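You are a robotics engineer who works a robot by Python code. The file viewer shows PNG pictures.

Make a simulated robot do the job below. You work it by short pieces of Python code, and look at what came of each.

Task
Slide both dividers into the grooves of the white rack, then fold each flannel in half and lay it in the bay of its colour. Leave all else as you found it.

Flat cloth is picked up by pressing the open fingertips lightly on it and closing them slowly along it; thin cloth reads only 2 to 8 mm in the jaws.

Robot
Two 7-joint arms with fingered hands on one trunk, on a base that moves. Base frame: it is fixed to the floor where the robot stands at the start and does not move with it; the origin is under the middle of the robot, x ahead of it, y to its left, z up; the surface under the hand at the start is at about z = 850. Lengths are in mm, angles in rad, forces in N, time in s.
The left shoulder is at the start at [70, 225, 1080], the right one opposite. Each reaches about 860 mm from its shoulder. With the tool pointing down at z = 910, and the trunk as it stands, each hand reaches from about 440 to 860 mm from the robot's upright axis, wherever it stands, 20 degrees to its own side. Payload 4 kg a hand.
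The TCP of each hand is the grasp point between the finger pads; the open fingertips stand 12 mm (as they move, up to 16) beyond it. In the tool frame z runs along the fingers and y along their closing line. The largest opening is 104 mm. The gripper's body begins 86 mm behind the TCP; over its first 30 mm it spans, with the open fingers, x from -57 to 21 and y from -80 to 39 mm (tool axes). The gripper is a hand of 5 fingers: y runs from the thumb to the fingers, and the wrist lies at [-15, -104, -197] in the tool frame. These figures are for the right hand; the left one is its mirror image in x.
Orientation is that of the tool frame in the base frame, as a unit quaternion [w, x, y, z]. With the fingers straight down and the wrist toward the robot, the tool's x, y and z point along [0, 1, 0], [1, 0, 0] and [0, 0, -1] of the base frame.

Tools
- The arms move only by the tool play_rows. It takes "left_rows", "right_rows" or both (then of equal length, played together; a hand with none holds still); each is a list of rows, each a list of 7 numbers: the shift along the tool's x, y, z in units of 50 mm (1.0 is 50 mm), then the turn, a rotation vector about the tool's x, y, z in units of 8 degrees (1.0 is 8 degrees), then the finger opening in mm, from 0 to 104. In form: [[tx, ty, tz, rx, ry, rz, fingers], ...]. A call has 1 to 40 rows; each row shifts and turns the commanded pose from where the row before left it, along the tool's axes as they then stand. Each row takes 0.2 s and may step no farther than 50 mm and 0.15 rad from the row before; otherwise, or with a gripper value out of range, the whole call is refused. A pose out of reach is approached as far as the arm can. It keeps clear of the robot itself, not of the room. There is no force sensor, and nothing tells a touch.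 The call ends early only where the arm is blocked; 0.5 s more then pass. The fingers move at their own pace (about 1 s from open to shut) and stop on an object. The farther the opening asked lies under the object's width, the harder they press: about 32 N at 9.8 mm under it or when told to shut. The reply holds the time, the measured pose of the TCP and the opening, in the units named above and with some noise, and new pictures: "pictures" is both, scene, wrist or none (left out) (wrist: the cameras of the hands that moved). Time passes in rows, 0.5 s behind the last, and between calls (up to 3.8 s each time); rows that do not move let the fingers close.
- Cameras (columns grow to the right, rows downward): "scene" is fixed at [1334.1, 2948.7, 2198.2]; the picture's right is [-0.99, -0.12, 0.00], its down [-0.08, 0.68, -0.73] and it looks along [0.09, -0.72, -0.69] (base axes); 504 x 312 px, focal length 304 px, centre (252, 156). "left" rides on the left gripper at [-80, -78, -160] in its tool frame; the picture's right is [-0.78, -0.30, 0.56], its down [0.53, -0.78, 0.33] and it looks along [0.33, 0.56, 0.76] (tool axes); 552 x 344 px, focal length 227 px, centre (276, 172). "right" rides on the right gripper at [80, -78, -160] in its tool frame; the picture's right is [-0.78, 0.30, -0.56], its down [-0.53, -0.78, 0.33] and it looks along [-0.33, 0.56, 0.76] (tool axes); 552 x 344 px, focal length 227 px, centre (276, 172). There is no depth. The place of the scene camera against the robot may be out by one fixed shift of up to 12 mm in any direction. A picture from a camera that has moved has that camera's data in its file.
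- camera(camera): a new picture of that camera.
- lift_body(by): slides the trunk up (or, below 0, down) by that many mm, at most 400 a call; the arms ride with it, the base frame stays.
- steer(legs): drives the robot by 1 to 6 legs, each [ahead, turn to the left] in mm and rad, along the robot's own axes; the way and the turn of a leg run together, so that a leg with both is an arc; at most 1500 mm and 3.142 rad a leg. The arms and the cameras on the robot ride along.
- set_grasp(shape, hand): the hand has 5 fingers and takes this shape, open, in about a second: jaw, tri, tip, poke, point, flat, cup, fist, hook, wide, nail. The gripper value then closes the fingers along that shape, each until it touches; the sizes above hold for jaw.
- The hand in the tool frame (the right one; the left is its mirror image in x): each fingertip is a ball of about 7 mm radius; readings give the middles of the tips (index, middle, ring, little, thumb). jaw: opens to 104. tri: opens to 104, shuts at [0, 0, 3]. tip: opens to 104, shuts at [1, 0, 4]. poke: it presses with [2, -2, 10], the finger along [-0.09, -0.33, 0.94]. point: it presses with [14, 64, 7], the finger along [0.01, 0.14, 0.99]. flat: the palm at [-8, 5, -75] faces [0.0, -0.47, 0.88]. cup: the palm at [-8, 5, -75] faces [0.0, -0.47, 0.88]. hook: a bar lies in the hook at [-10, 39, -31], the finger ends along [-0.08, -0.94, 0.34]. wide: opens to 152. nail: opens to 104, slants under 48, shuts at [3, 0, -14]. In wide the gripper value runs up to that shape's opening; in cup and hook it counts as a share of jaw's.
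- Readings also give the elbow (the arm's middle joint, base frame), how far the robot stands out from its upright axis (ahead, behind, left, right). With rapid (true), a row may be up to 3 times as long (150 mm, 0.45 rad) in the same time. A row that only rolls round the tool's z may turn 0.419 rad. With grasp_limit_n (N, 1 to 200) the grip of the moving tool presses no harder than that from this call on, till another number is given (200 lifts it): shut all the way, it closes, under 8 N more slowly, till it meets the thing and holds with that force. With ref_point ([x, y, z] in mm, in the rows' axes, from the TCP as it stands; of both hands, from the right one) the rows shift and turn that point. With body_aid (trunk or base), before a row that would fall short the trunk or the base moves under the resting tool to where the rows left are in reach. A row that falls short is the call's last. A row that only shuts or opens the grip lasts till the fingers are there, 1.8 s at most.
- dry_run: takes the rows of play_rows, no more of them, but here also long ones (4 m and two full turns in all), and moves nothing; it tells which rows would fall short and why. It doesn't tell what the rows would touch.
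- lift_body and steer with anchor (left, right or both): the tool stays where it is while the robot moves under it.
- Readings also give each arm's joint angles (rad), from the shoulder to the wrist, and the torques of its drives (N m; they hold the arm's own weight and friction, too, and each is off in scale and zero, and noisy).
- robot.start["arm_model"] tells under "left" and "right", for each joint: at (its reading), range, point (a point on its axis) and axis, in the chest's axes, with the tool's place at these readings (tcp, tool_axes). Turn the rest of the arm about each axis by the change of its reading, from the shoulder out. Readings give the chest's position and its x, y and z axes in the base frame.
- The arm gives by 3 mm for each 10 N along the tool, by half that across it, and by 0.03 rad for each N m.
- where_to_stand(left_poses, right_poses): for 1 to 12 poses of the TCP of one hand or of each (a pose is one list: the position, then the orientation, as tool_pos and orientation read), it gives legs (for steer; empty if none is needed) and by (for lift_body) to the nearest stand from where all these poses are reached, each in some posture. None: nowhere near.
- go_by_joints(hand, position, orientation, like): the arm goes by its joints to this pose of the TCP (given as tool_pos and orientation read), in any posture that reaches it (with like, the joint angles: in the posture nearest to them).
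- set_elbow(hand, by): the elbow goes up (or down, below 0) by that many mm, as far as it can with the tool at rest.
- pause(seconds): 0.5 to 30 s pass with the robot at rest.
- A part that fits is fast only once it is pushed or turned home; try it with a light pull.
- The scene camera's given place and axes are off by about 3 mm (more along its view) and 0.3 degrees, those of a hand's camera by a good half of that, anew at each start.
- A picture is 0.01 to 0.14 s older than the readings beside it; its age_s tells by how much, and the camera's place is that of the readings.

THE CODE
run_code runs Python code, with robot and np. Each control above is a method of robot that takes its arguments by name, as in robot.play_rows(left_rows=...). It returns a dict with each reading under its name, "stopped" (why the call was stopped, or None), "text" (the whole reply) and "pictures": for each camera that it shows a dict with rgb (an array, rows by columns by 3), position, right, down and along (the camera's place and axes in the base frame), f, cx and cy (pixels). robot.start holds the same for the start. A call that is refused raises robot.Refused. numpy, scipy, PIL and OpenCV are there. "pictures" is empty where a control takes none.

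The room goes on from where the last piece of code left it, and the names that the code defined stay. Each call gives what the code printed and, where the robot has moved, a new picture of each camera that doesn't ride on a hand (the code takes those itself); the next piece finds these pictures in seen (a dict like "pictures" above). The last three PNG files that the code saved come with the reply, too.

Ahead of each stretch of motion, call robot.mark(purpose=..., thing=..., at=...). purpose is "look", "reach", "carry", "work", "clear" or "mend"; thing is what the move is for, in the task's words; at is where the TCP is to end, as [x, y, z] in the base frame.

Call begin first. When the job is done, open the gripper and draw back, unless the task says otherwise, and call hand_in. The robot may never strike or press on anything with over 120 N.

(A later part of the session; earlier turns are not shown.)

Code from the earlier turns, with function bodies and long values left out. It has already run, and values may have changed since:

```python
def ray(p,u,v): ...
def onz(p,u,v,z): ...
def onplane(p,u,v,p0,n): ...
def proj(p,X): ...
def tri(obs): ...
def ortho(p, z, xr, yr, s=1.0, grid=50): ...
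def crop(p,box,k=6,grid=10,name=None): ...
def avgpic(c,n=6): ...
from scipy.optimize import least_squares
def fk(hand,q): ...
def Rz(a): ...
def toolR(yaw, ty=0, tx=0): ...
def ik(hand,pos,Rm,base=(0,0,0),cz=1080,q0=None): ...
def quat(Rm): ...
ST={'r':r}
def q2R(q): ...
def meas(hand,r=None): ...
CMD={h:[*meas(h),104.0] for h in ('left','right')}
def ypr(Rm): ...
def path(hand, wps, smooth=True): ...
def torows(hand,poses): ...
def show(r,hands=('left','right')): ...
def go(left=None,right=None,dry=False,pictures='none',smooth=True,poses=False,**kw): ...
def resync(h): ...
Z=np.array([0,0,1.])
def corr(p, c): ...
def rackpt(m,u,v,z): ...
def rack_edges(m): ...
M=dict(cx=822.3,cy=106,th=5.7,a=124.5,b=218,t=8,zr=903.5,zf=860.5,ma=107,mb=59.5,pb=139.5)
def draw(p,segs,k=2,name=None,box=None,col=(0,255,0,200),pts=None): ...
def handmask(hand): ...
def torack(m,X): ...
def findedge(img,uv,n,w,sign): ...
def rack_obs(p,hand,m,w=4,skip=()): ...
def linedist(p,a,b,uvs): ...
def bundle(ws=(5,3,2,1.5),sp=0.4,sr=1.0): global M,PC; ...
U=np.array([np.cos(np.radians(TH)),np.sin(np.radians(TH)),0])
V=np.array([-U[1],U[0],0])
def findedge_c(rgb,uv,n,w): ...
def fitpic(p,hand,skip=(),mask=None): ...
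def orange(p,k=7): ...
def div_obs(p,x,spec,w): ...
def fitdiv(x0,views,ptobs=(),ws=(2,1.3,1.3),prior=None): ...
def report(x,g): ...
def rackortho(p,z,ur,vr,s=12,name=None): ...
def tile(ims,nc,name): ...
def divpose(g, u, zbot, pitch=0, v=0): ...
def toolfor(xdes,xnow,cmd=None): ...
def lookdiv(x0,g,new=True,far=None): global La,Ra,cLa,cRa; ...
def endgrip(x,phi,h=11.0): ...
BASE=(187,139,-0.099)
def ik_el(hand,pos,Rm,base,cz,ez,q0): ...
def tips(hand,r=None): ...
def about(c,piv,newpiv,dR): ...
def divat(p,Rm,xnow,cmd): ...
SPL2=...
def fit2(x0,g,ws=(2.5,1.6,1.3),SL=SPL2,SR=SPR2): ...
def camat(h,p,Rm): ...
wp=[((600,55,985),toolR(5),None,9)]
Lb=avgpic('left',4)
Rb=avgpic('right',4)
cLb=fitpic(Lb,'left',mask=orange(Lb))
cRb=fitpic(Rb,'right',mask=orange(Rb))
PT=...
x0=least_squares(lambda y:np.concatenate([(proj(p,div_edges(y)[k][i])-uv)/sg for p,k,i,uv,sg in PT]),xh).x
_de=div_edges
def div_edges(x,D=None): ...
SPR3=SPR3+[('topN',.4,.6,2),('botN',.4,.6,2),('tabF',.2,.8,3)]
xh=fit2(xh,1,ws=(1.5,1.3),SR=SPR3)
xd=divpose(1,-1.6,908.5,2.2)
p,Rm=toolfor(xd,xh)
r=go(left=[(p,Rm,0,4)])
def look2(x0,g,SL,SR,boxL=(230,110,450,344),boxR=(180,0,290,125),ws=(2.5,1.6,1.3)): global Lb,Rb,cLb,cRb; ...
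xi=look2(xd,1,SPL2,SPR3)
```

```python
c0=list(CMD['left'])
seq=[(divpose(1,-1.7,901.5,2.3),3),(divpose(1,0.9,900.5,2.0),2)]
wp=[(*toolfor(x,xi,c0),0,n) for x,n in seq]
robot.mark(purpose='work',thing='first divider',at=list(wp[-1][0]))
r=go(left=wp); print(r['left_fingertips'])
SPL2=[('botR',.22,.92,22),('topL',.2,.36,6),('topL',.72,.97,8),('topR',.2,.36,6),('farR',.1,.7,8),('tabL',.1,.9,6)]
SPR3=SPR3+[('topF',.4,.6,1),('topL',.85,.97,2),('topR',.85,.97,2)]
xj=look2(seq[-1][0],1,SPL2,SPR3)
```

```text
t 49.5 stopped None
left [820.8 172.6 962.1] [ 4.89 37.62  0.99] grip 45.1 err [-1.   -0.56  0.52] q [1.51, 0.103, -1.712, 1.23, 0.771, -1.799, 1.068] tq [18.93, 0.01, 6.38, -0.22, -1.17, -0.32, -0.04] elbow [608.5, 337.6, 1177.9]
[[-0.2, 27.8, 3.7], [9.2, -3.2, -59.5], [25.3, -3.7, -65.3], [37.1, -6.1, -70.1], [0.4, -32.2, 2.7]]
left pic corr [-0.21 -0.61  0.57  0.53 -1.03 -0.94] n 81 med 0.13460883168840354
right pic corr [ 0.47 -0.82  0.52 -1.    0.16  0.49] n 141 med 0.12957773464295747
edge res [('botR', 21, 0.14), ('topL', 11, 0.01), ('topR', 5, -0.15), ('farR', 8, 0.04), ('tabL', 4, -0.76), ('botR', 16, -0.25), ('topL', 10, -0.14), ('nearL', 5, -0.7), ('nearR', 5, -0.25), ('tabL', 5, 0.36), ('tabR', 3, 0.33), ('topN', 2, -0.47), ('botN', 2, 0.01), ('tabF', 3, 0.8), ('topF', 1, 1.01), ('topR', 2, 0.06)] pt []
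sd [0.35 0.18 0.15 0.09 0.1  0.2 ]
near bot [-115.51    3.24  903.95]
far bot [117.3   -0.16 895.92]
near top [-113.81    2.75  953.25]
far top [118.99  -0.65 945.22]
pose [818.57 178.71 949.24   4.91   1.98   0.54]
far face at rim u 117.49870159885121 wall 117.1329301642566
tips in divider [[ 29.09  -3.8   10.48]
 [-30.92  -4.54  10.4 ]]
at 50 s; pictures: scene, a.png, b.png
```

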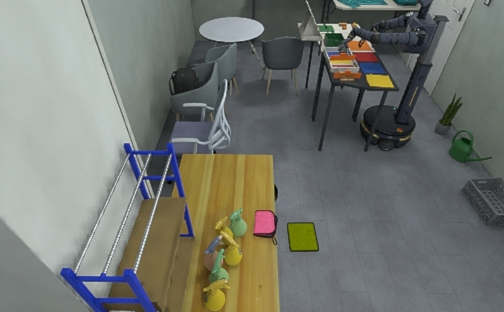

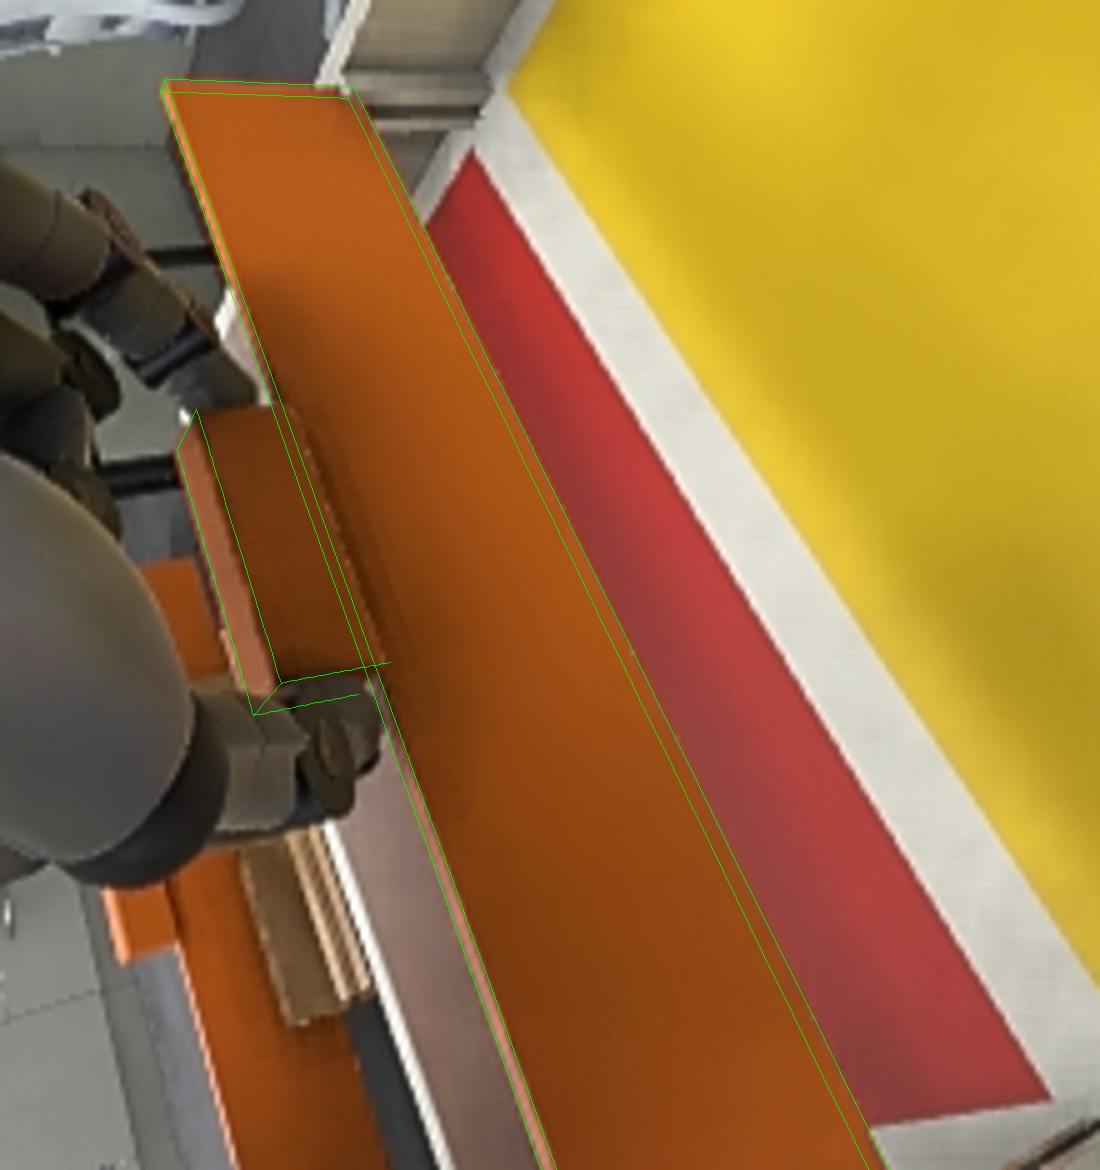

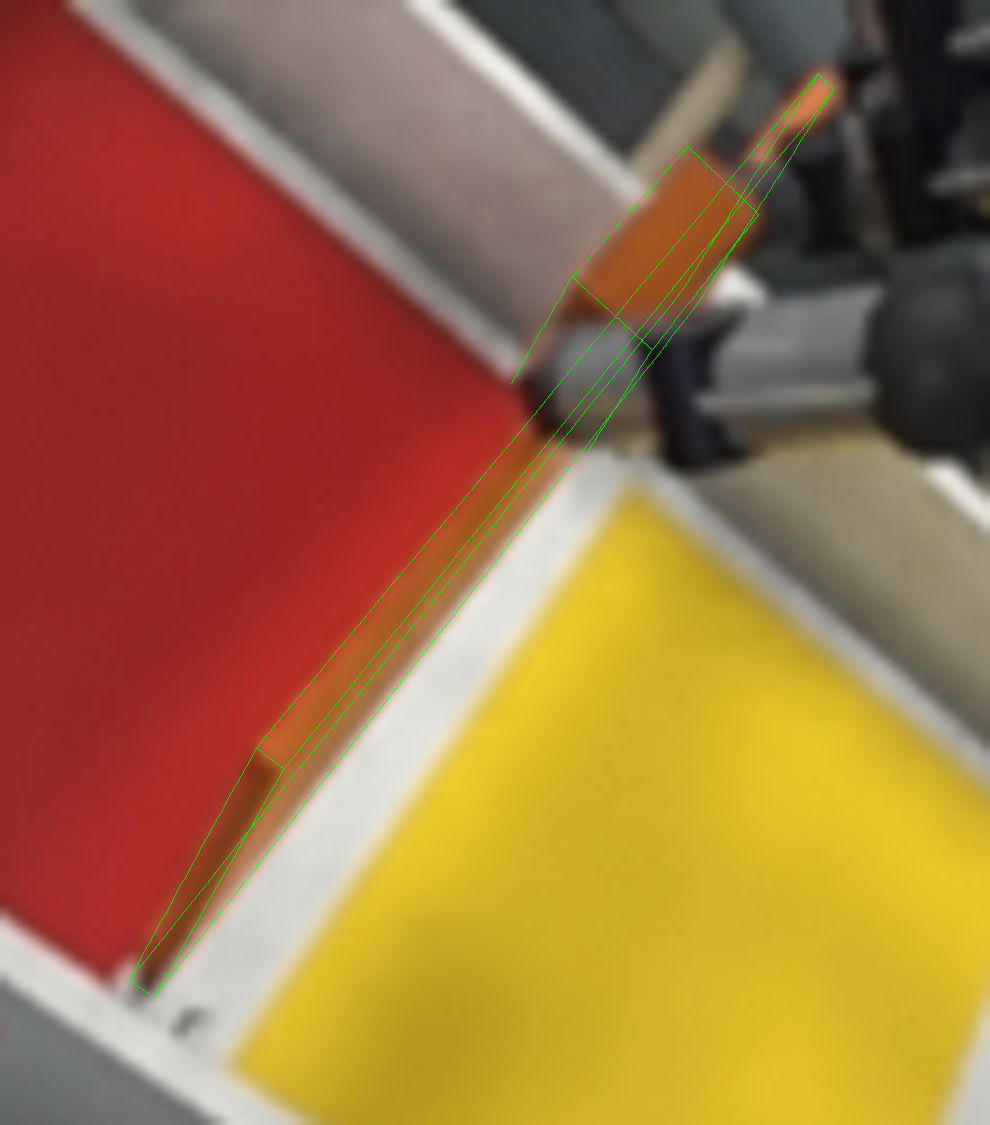

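```python
xd=divpose(1,0.8,899.2,1.8,v=-0.3); p,Rm=toolfor(xd,xj)
robot.mark(purpose='work',thing='first divider',at=list(p))
r=go(left=[(p,Rm,0,2)]); print(r['left_fingertips'])
xk=look2(xd,1,SPL2,SPR3)
```

```text
t 50.5 stopped None
left [821.5 171.7 961.4] [ 5.75 37.15  1.24] grip 45.1 err [-0.23 -0.26  0.49] q [1.506, 0.098, -1.705, 1.215, 0.775, -1.803, 1.077] tq [18.68, 0.29, 6.27, -0.01, -1.15, -0.36, -0.04] elbow [608.2, 333.6, 1177.7]
[[-0.2, 27.8, 3.7], [9.2, -3.2, -59.5], [25.3, -3.7, -65.3], [37.1, -6.1, -70.1], [0.4, -32.2, 2.7]]
left pic corr [-0.53  0.26  0.19 -0.61 -0.88 -0.02] n 82 med 0.1382366875401776
right pic corr [ 0.53 -0.84  0.46 -1.02  0.15  0.55] n 145 med 0.11749613595556241
edge res [('botR', 22, -0.03), ('topL', 13, 0.25), ('topR', 5, 0.03), ('farR', 8, 0.12), ('tabL', 5, -0.46), ('botR', 16, 0.07), ('topL', 10, -0.17), ('tabL', 2, 0.3), ('tabR', 2, 1.2), ('topN', 1, 0.34), ('botN', 2, -0.19), ('tabF', 3, 0.94), ('topF', 1, 0.55), ('topR', 2, 0.55)] pt []
sd [0.39 0.22 0.15 0.11 0.11 0.22]
near bot [-115.3    -2.03  901.23]
far bot [117.6   -0.87 895.64]
near top [-114.12   -0.58  950.53]
far top [118.77   0.59 944.94]
pose [818.41 177.65 947.73   6.04   1.38  -1.68]
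far face at rim u 117.74325933783382 wall 117.1329301642566
tips in divider [[ 29.92  -4.26  10.72]
 [-30.08  -4.88  11.45]]
at 50 s; pictures: scene, a.png, b.png
```

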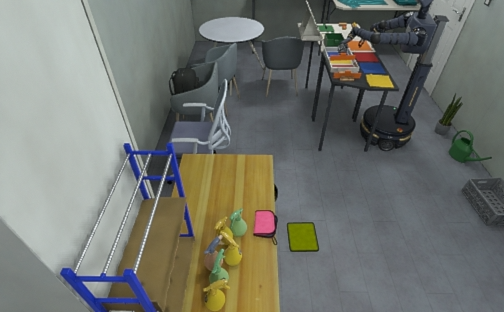

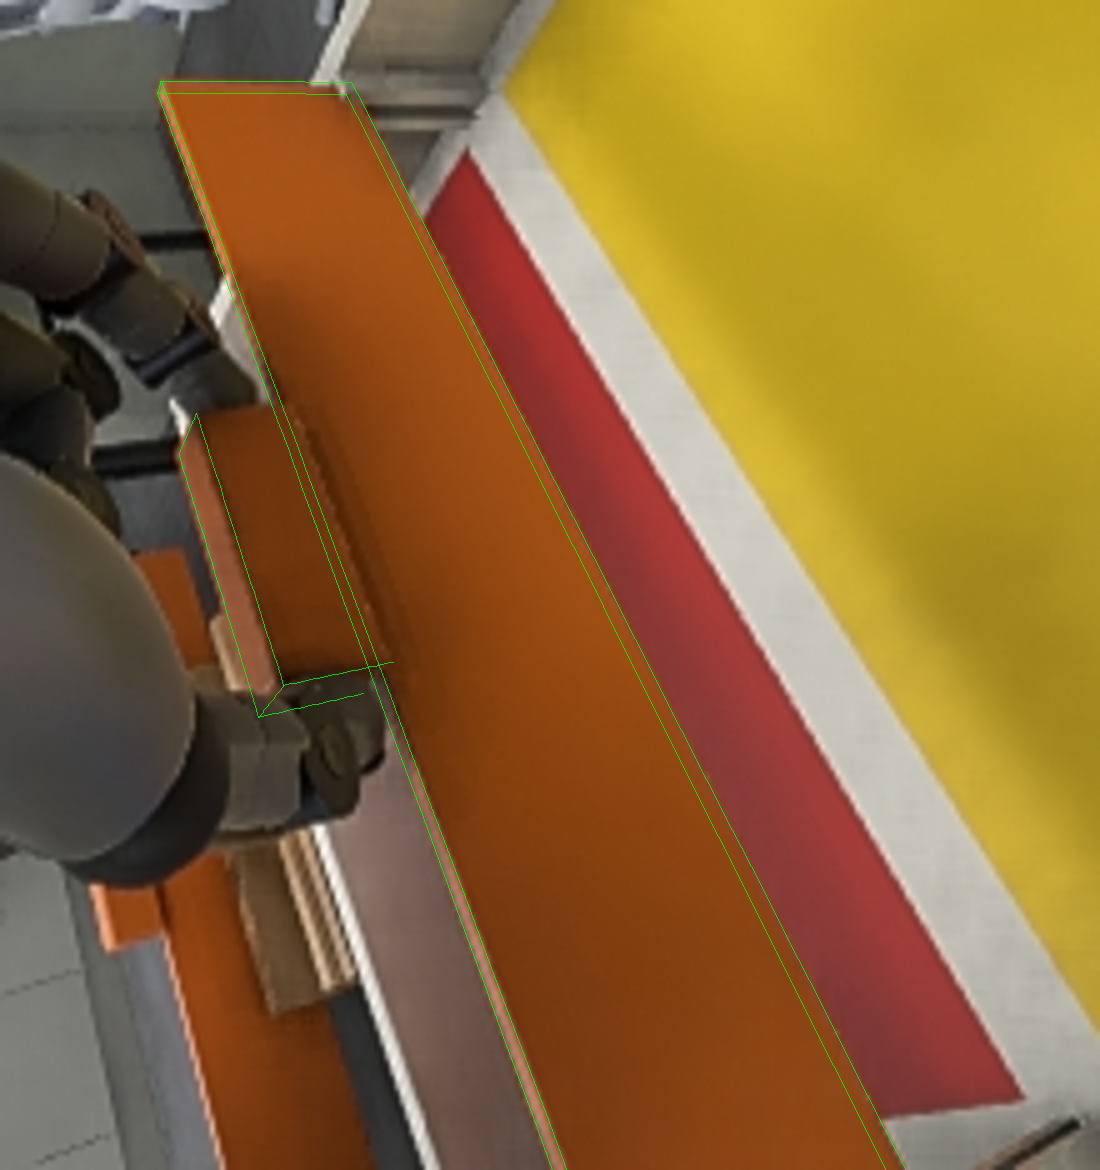

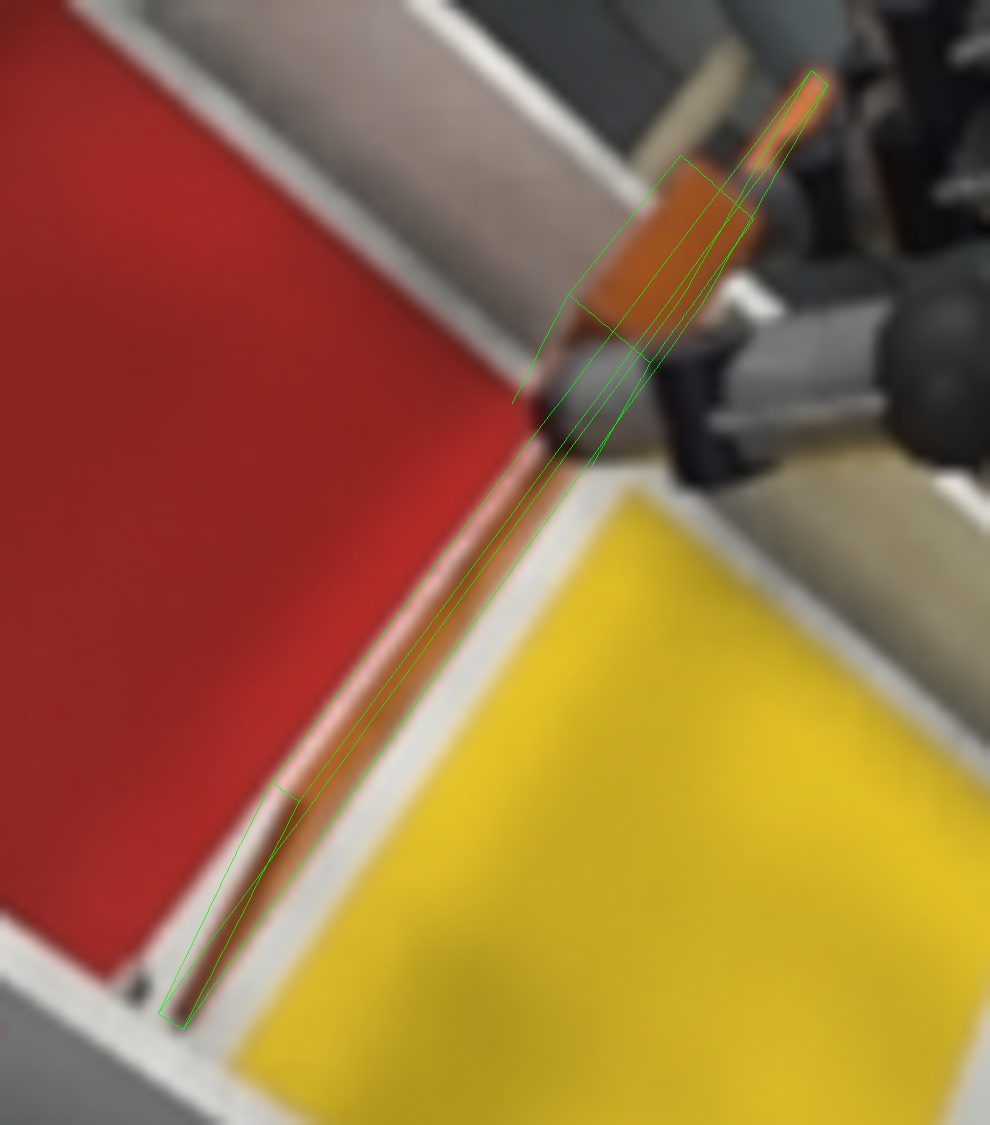

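```python
def ribs(g):
    S=[]; a=M['a']-M['t']
    for s in (-1,1):
        for v in (-5.4,5.4):
            for dv in (-1.1,1.1): S.append((rackpt(M,s*a,g*M['pb']/2+v+dv,M['zr']),rackpt(M,s*(a-7),g*M['pb']/2+v+dv,M['zr'])))
    return S
PT=[(cRb,'botR',0,(201.6,114.8),.4),(cRb,'topR',0,(214.6,90.0),.5)]
SPR4=[('botR',.04,.6,16),('nearL',.1,.95,8),('nearR',.1,.7,6),('tabR',.55,.9,3),('topL',.85,.97,2),('topR',.85,.97,2),('botN',.4,.6,2)]
x0=xk.copy(); x0[:3]-=V*1.5
xk2=fitdiv(x0,[(cLb,SPL2),(cRb,SPR4)],PT,ws=(2,1.5,1.3)); report(xk2,1)
tile([draw(cRb,ribs(1),16,None,(185,80,225,125)),draw(cRb,list(div_edges(xk2).values()),16,None,(185,80,225,125))],2,'a.png')
tile([draw(cLb,ribs(1),14,None,(280,112,325,145)),draw(cLb,ribs(1),8,None,(385,300,465,344))],2,'b.png')
```

```text
edge res [('botR', 22, 0.11), ('topL', 13, 0.08), ('topR', 5, -0.22), ('farR', 8, -0.09), ('tabL', 4, -0.84), ('botR', 16, -0.35), ('nearL', 8, -0.19), ('nearR', 5, -0.3), ('tabR', 3, 0.32), ('topL', 2, -0.37), ('topR', 2, 0.22), ('botN', 2, -0.55)] pt [-0.9  -0.12  1.15 -0.33]
sd [0.34 0.23 0.16 0.08 0.1  0.23]
near bot [-115.75   -3.16  902.3 ]
far bot [117.1   -0.28 895.46]
near top [-114.31   -2.64  951.6 ]
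far top [118.54   0.25 944.77]
pose [818.32 176.43 948.19   6.46   1.68  -0.59]
at 50 s; pictures: a.png, b.png
```

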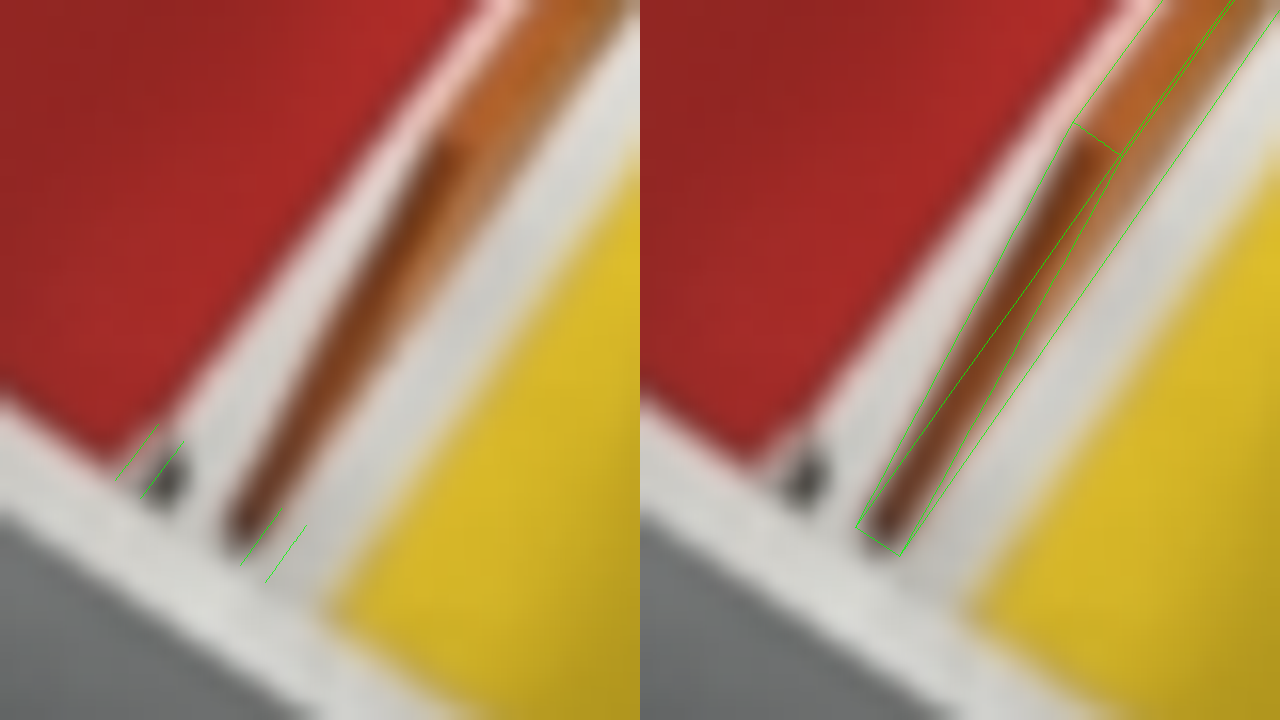

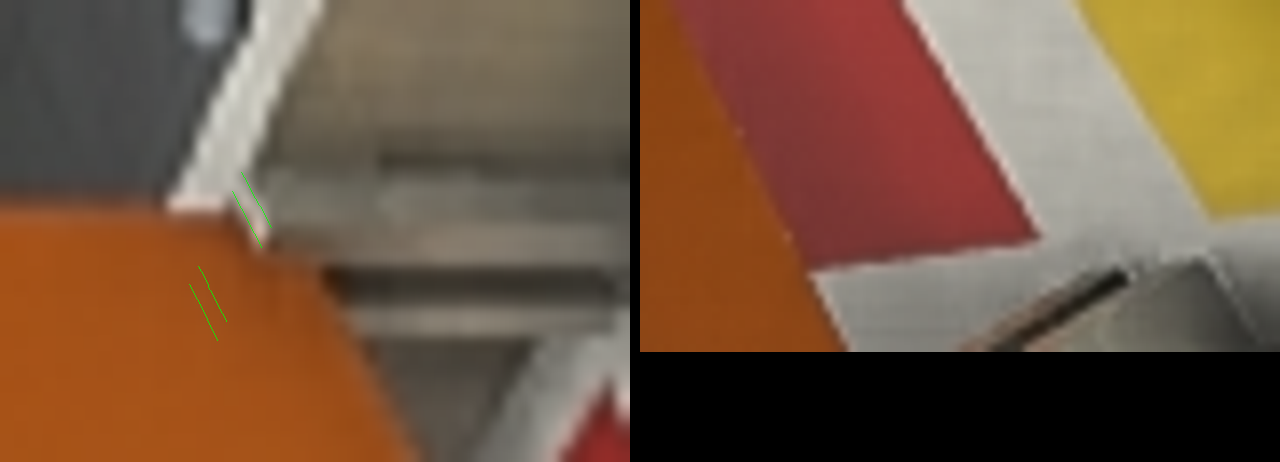

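```python
xd=divpose(1,0.7,899.0,1.7,v=-0.45); xd[3]+=0.15; xd[5]=xk2[5]
p,Rm=toolfor(xd,xk2); print(p-CMD['left'][0],ypr(Rm))
r=go(left=[(p,Rm,0,2)])
SPR4=[('botR',.04,.6,16),('nearL',.3,.95,8),('nearR',.1,.7,6),('tabR',.55,.9,3),('topL',.85,.97,2),('topR',.85,.97,2),('botN',.4,.6,2)]
xl=look2(xd,1,SPL2,SPR4,ws=(2,1.5,1.3))
tile([draw(cRb,ribs(1),16,None,(185,80,225,125)),draw(cRb,list(div_edges(xl).values()),16,None,(185,80,225,125))],2,'a.png')
```

```text
[-0.07  0.72  0.12] [ 5.23 37.19  1.01]
t 50.9 stopped None
left [821.4 171.5 961. ] [ 5.52 37.12  1.14] grip 45.5 err [-0.26 -1.18 -0.03] q [1.506, 0.099, -1.705, 1.218, 0.775, -1.801, 1.073] tq [19.11, 0.27, 6.06, -0.22, -1.25, -0.3, -0.03] elbow [608.6, 335.2, 1175.4]
left pic corr [-1.29 -1.3  -0.19  0.32 -1.78 -2.44] n 82 med 0.19172538235218894
right pic corr [ 0.48 -0.8   0.55 -1.01  0.14  0.46] n 145 med 0.11781562888749608
edge res [('botR', 22, 0.11), ('topL', 13, -0.04), ('topR', 6, -0.24), ('farR', 8, -0.04), ('tabL', 4, -0.79), ('botR', 16, -0.29), ('nearL', 8, -0.17), ('nearR', 5, -0.23), ('tabR', 3, 0.42), ('topL', 2, -0.37), ('topR', 2, 0.18), ('botN', 2, -0.33)] pt []
sd [0.43 0.26 0.16 0.09 0.11 0.25]
near bot [-115.44   -3.01  901.59]
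far bot [117.43  -0.05 895.42]
near top [-114.14   -2.75  950.9 ]
far top [118.73   0.2  944.73]
pose [818.51 176.37 947.82   6.48   1.52  -0.28]
far face at rim u 117.59217144312004 wall 117.1329301642566
tips in divider [[ 29.82  -3.28  10.45]
 [-30.19  -3.12  10.97]]
at 51 s; pictures: scene, b.png, a.png
```

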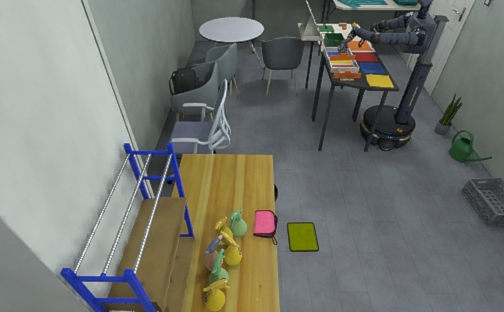

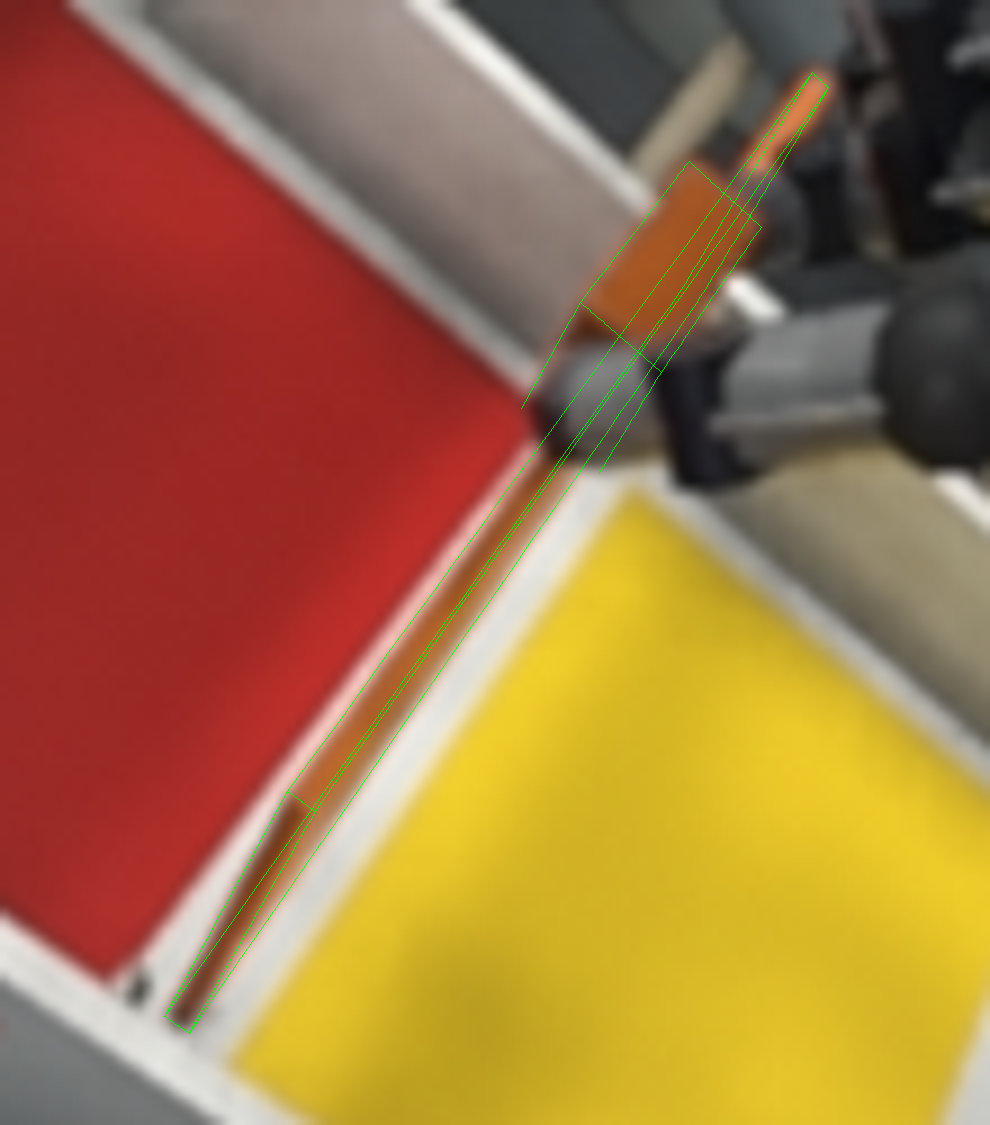

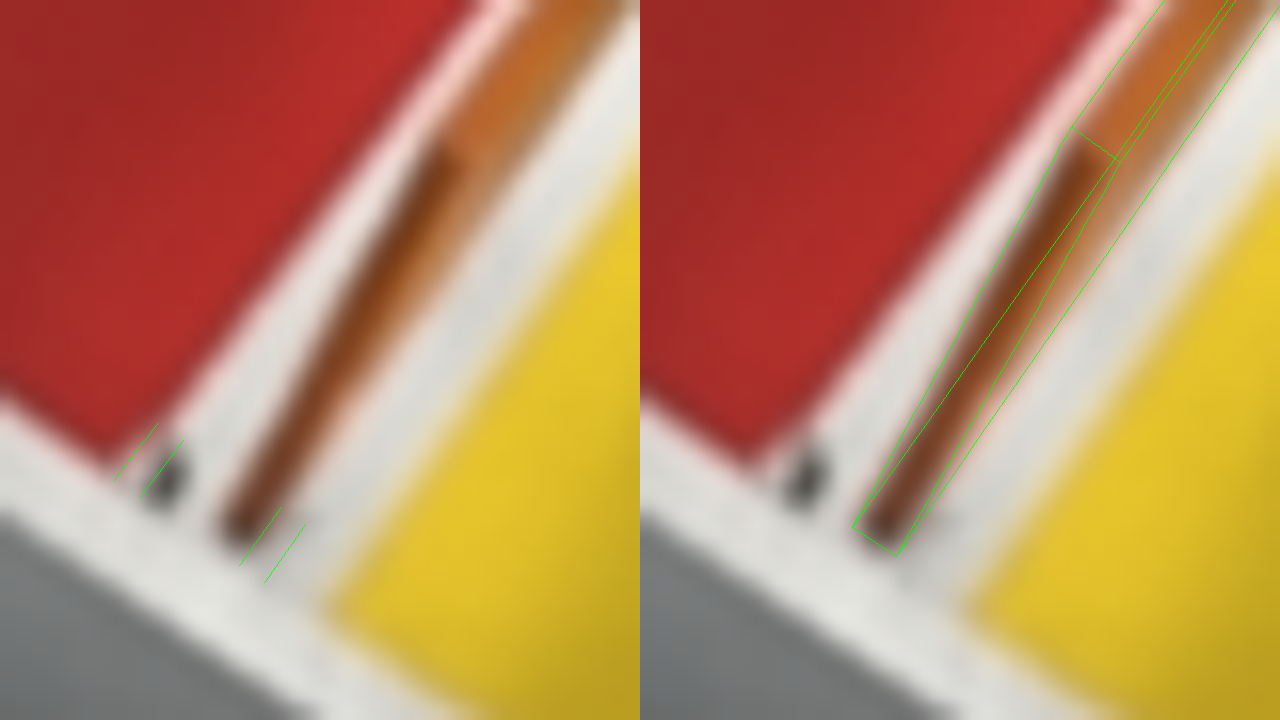

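```python
c0=list(CMD['left'])
xa_=divpose(1,0.9,898.7,1.6,v=-0.2); xa_[3]+=0.1; xa_[5]=xl[5]
xb_=divpose(1,0.8,896.3,0.7,v=-0.1); xb_[5]=xl[5]
wp=[(*toolfor(xa_,xl,c0),0,2),(*toolfor(xb_,xl,c0),0,2)]
r=go(left=wp)
xm=look2(xb_,1,SPL2,SPR4[:-1],ws=(2.5,1.5,1.3))
tile([draw(cRb,ribs(1),16,None,(185,80,225,125)),draw(cRb,list(div_edges(xm).values()),16,None,(185,80,225,125))],2,'c.png')
```

```text
t 52.0 stopped None
left [819.1 174.7 958.6] [ 5.27 37.34  0.1 ] grip 45.5 err [-1.32  1.   -0.28] q [1.504, 0.112, -1.712, 1.253, 0.759, -1.799, 1.086] tq [18.71, 0.16, 6.23, 0.15, -1.18, -0.45, 0.02] elbow [605.3, 340.0, 1179.6]
left pic corr [-0.33  0.32  0.72 -0.54 -1.25  1.99] n 79 med 0.1729303939480964
right pic corr [ 0.47 -0.8   0.54 -0.93  0.25  0.55] n 144 med 0.11363069713813889
edge res [('botR', 21, 0.14), ('topL', 14, -0.11), ('topR', 5, -0.11), ('farR', 8, 0.04), ('tabL', 4, -0.97), ('botR', 16, -0.29), ('nearL', 7, -0.31), ('nearR', 5, -0.26), ('tabR', 2, 0.9), ('topL', 2, 0.0), ('topR', 2, 0.45)] pt []
sd [0.53 0.32 0.17 0.1  0.12 0.29]
near bot [-114.29    0.12  896.91]
far bot [118.68  -0.14 895.95]
near top [-114.08    0.68  946.24]
far top [118.88   0.41 945.28]
pose [818.43 178.2  945.76   5.69   0.24  -0.65]
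far face at rim u 118.70127583411006 wall 117.1329301642566
tips in divider [[ 28.09  -1.74   9.84]
 [-31.62  -3.07   9.25]]
at 52 s; pictures: scene, a.png, b.png, c.png
```

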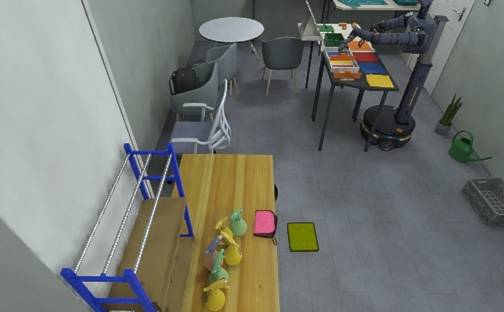

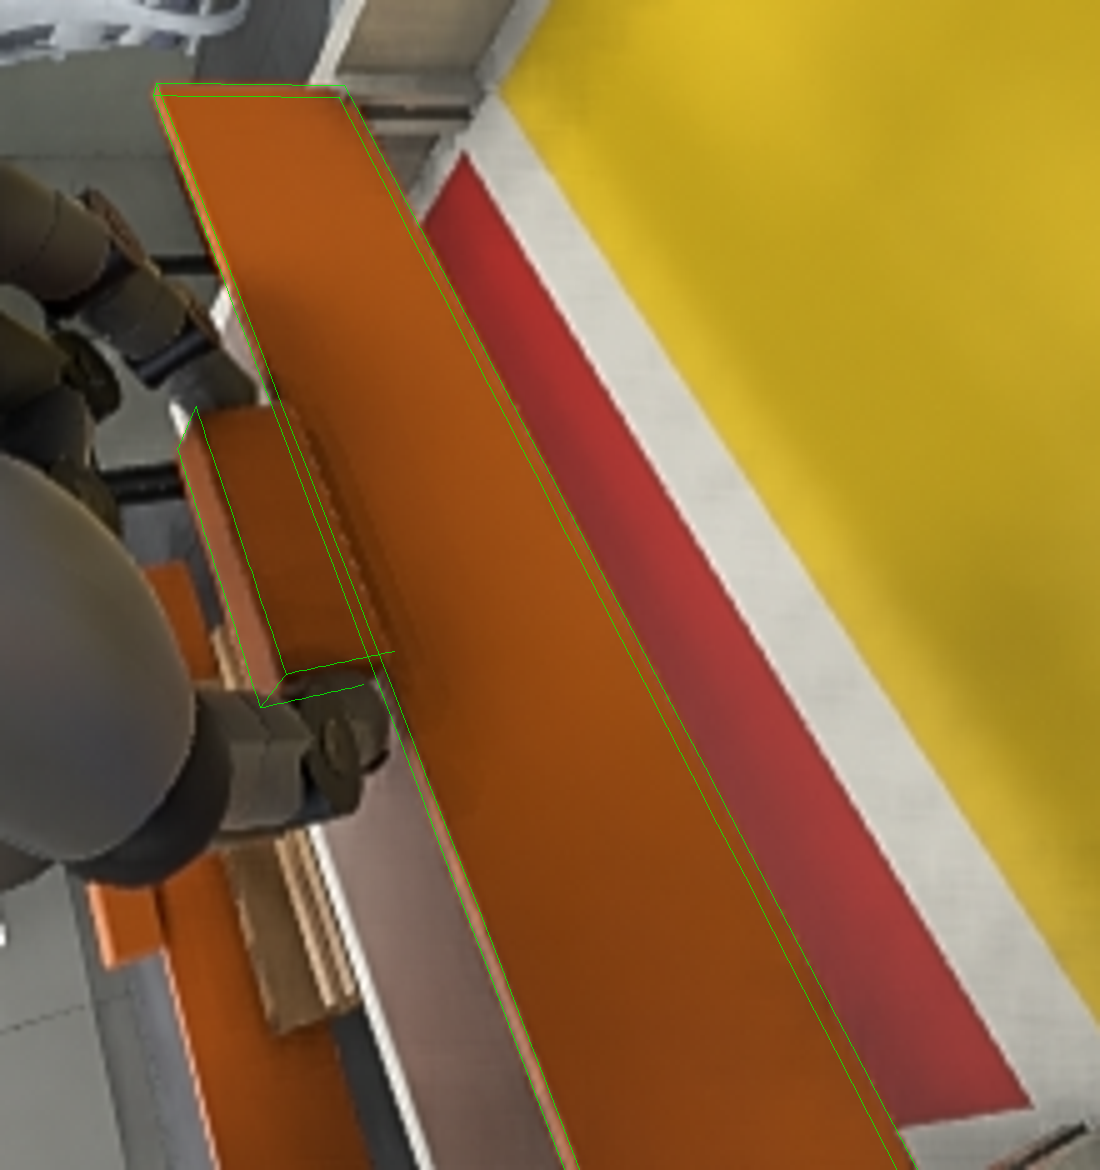

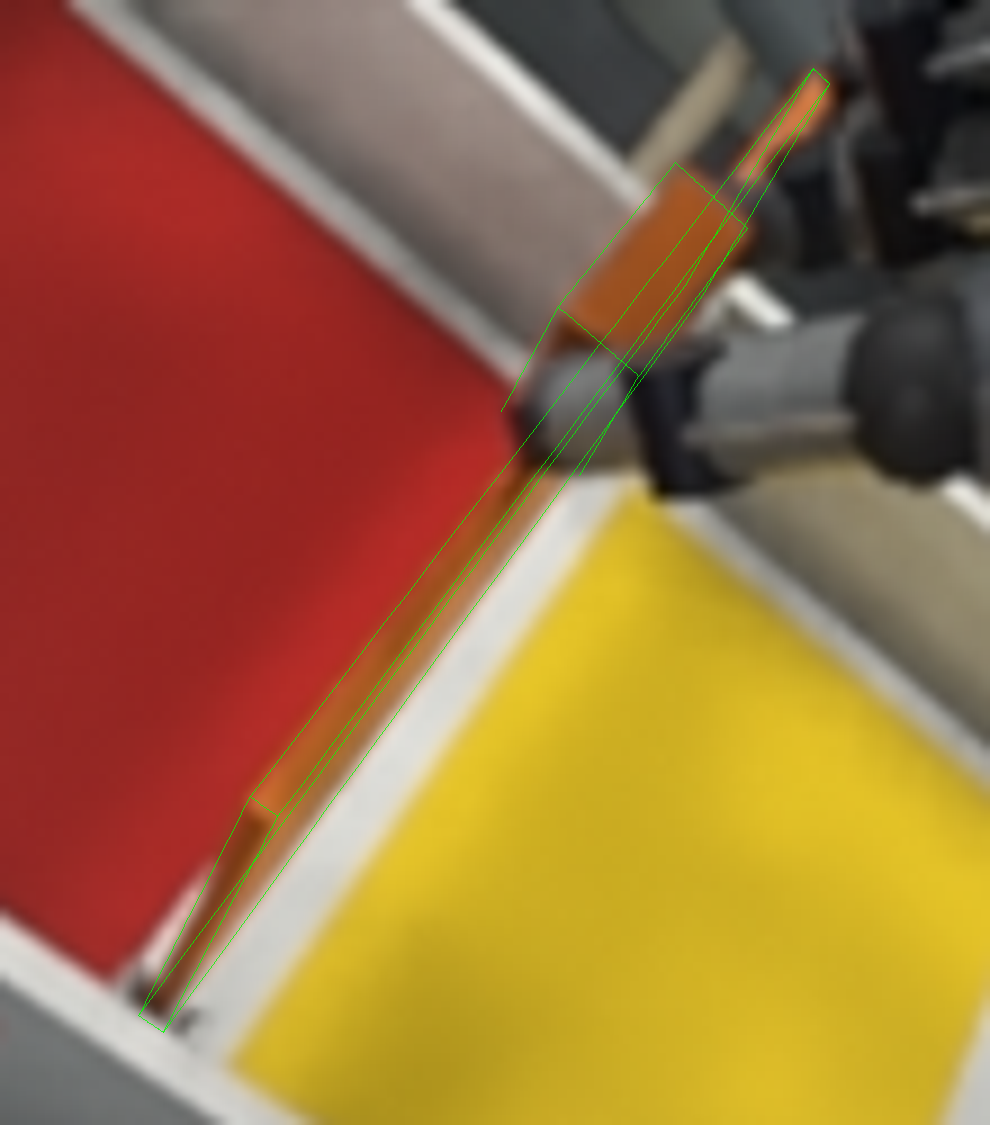

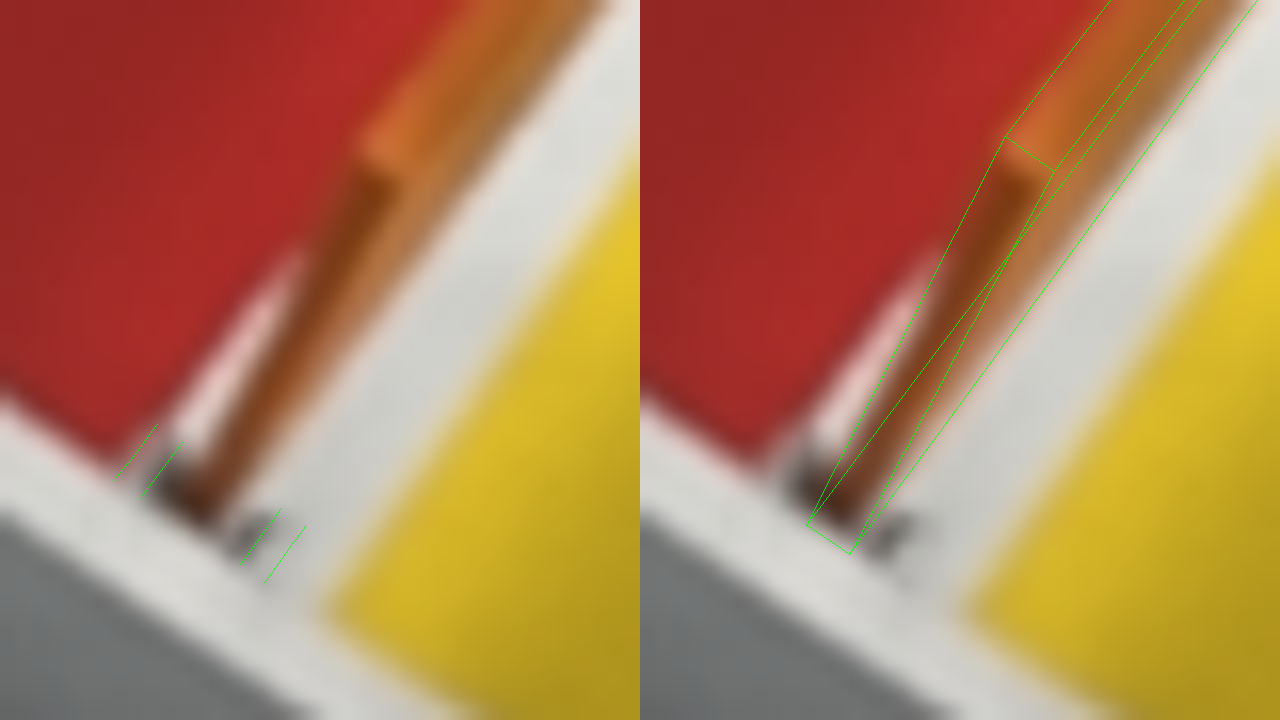

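```python
pc=CMD['left'][0].copy()
robot.mark(purpose='work',thing='first divider',at=list(pc-Z*37.5))
r=go(left=[(pc-Z*12-U*0.5,None,0,3),(pc-Z*31-U*0.6,None,0,4),(pc-Z*37.3-U*0.6,None,0,3)]); print(r['left_fingertips'])
SPL5=[('botR',.22,.85,20),('topL',.2,.36,6),('topL',.72,.97,8),('topR',.2,.36,6),('tabL',.1,.9,6)]
SPR5=[('topL',.03,.33,8),('tabL',.2,.9,5),('tabR',.55,.9,3),('topL',.85,.97,2),('topR',.85,.97,2),('topN',.4,.6,2),('tabF',.2,.8,3)]
xn=look2(divpose(1,0.3,859.5),1,SPL5,SPR5,boxR=(170,15,280,140),ws=(2.5,1.5,1.3))
```

```text
t 54.7 stopped None
left [818.8 173.  921.2] [ 5.39 37.23 -0.02] grip 44.7 err [-1.03 -0.64 -0.38] q [1.454, 0.098, -1.756, 1.22, 0.738, -1.749, 1.127] tq [17.01, -0.2, 5.55, 0.14, -0.63, -0.53, -0.06] elbow [604.7, 336.3, 1160.4]
[[-0.2, 27.8, 3.7], [9.2, -3.2, -59.5], [25.3, -3.7, -65.3], [37.1, -6.1, -70.1], [-0.2, -32.2, 3.4]]
left pic corr [ 0.39 -0.39  0.59  0.42 -0.53 -0.76] n 53 med 0.18275297619421949
right pic corr [ 0.46 -0.86  0.58 -0.94  0.16  0.38] n 128 med 0.1295385977494763
edge res [('botR', 20, 0.02), ('topL', 13, -0.07), ('topL', 10, -0.32), ('tabL', 5, 0.16), ('tabR', 3, 0.97), ('topR', 1, 0.63), ('tabF', 3, 0.01)] pt []
sd [0.85 0.29 0.24 0.21 0.19 0.29]
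near bot [-109.97    4.62  856.43]
far bot [122.96   0.86 858.65]
near top [-110.45    4.02  905.75]
far top [122.47   0.26 907.97]
pose [821.86 180.14 906.86   4.83  -0.55   0.71]
far face at rim u 122.53547118971547 wall 117.1329301642566
tips in divider [[ 24.23  -4.37  11.1 ]
 [-35.76  -5.12  11.91]]
at 55 s; pictures: scene, a.png, b.png
```

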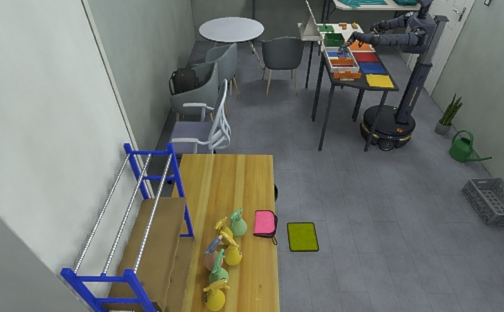

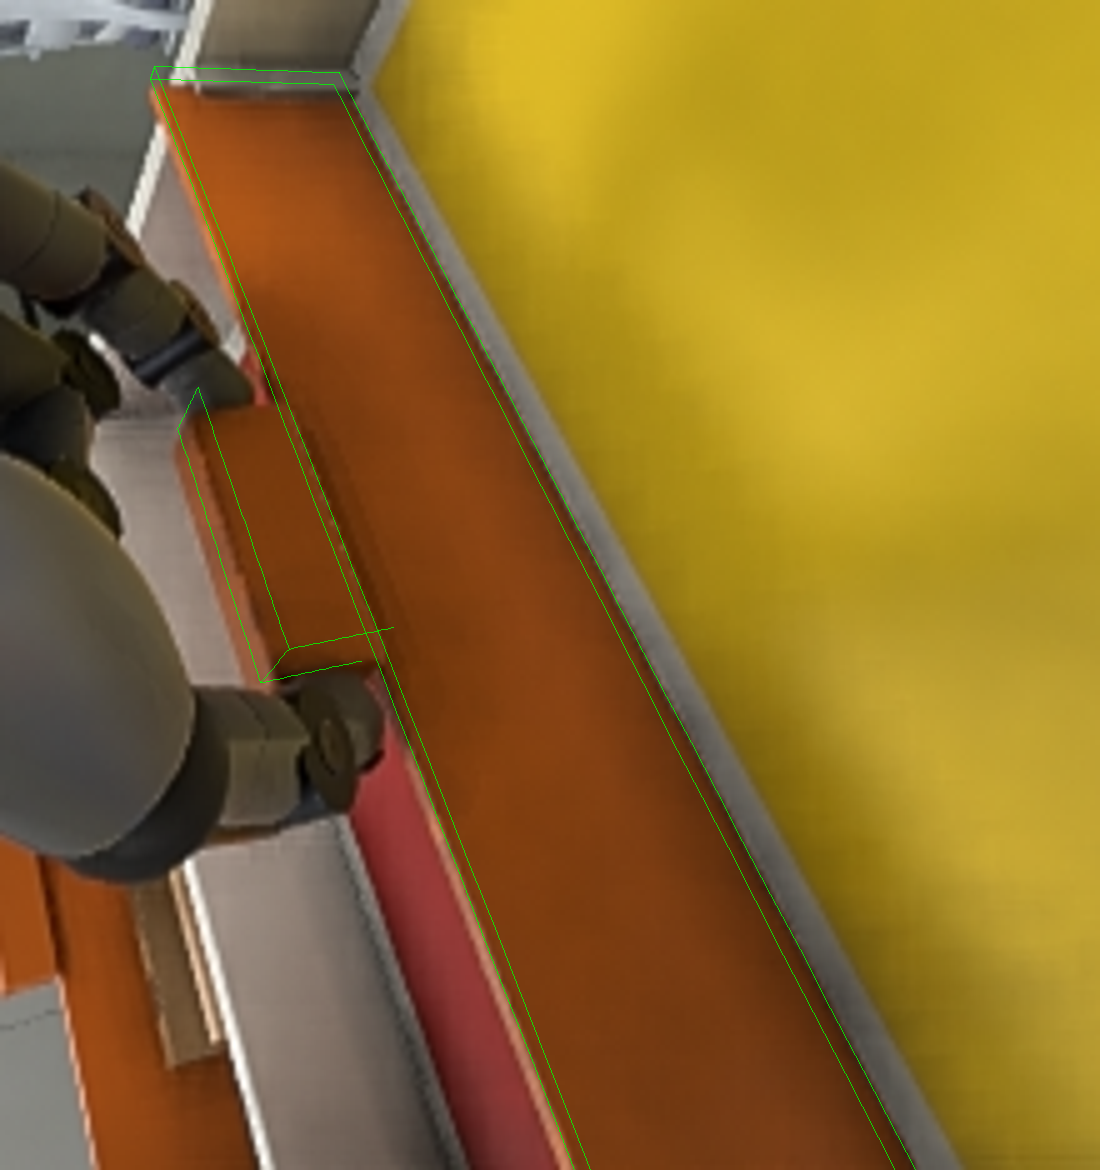

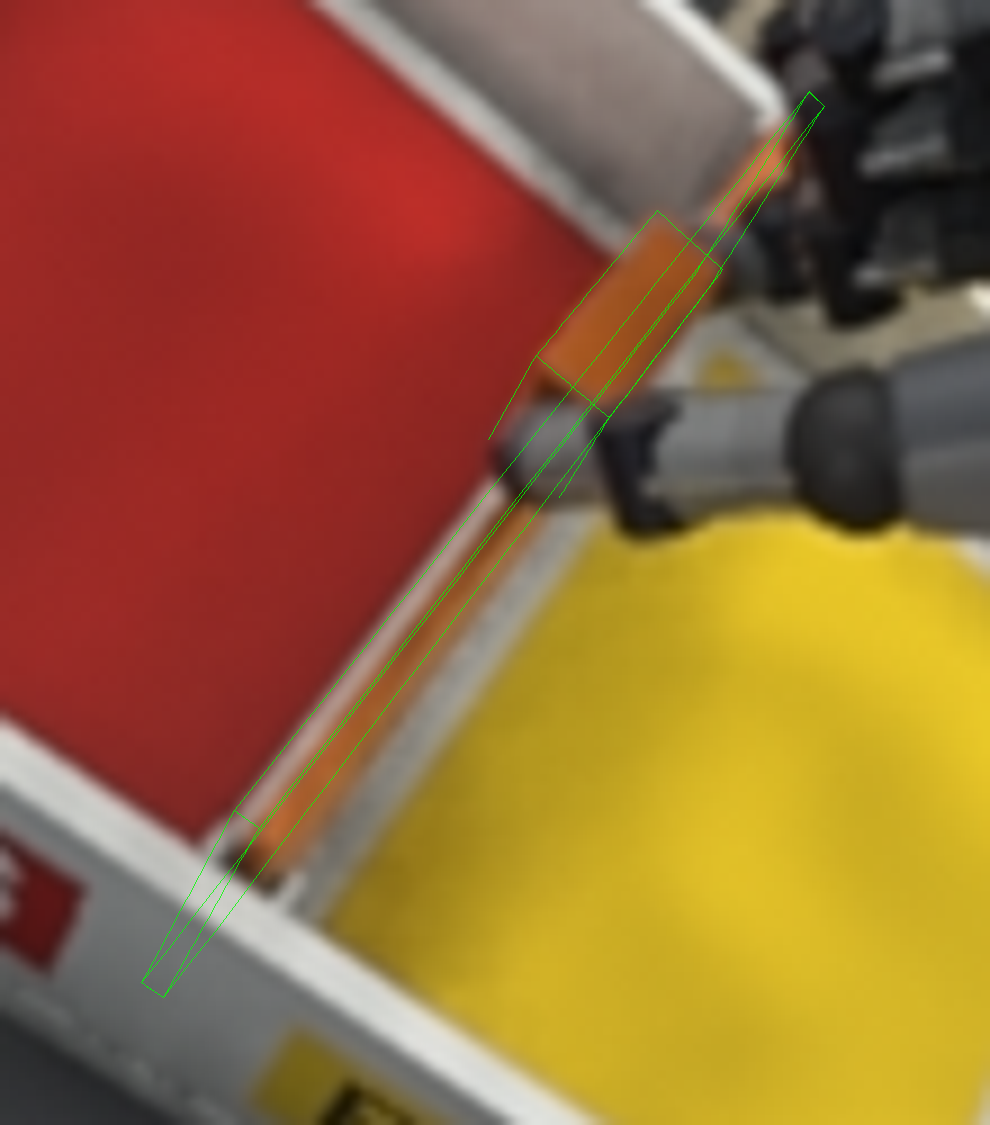

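```python
pc=CMD['left'][0].copy()
robot.mark(purpose='work',thing='first divider',at=list(pc-Z*2.5))
r=go(left=[(pc-Z*2.5,None,0,2)]); print(r['left_fingertips'])
Lb=avgpic('left',3); cLb=fitpic(Lb,'left',mask=orange(Lb))
draw(cLb,list(div_edges(divpose(1,0,859.5)).values()),5,'a.png',(230,110,450,344))
# plan: second divider, same end pinch, hand upright
xb2=np.array([796.4,447.6,913.6,5.7,0,0])
for phi in (90,100):
    pg2,Rg2=endgrip(xb2,phi,h=10); print(pg2,ypr(Rg2),*ik_el('left',pg2,Rg2,BASE,1200,1120,np.array(ST['r']['left_joint angles'])))
    p_,R_=endgrip(divpose(-1,0,905),phi,h=10); c=camat('left',p_,R_); E=div_edges(divpose(-1,0,905))
    print(torack(M,c['position']),[proj(c,X).round() for X in (*E['botR'],*E['topR'])],*ik_el('left',p_,R_,BASE,1200,1150,np.array(ST['r']['left_joint angles'])))
```

```text
t 55.3 stopped None
left [818.6 173.1 920.7] [ 5.39 37.23 -0.02] grip 44.5 err [-1.23 -0.54  1.62] q [1.452, 0.098, -1.756, 1.218, 0.737, -1.749, 1.127] tq [15.66, -0.4, 4.97, -0.29, -0.54, -0.27, -0.06] elbow [607.0, 335.6, 1159.0]
[[-0.2, 27.8, 3.7], [9.2, -3.2, -59.5], [25.3, -3.7, -65.3], [37.1, -6.1, -70.1], [-0.2, -32.2, 3.4]]
left pic corr [ 0.35 -0.39  0.56  0.47 -0.49 -0.86] n 53 med 0.17141068689048566
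[796.4 447.6 927.6] [5.7 0.  0. ] [ 0.96  1.14 -1.03  1.8   0.84 -1.16  0.88] 2.8711776698724723e-13 [ 438.97  633.74 1120.  ] [ 691.01  452.13 1124.79]
[ -78.96 -149.33 1128.57] [array([375., 360.]), array([281., 145.]), array([356., 384.]), array([259., 127.])] [ 1.41  0.07 -1.43  1.22  0.75 -1.48  1.34] 3.2940407725086353e-13 [ 604.2   327.05 1150.  ] [ 724.88   41.18 1165.53]
[796.33 448.29 927.54] [  5.7 -10.   -0. ] [ 0.86  1.19 -0.93  1.77  0.99 -1.    0.85] 4.523612029205148e-13 [ 419.67  644.02 1120.  ] [ 687.56  486.66 1119.13]
[ -78.96 -119.61 1139.73] [array([363., 364.]), array([275., 149.]), array([354., 385.]), array([258., 128.])] [ 1.41  0.18 -1.46  1.35  0.79 -1.34  1.47] 2.6929862820126503e-12 [ 605.39  363.76 1150.  ] [ 721.41   75.72 1159.87]
at 55 s; pictures: scene, a.png
```

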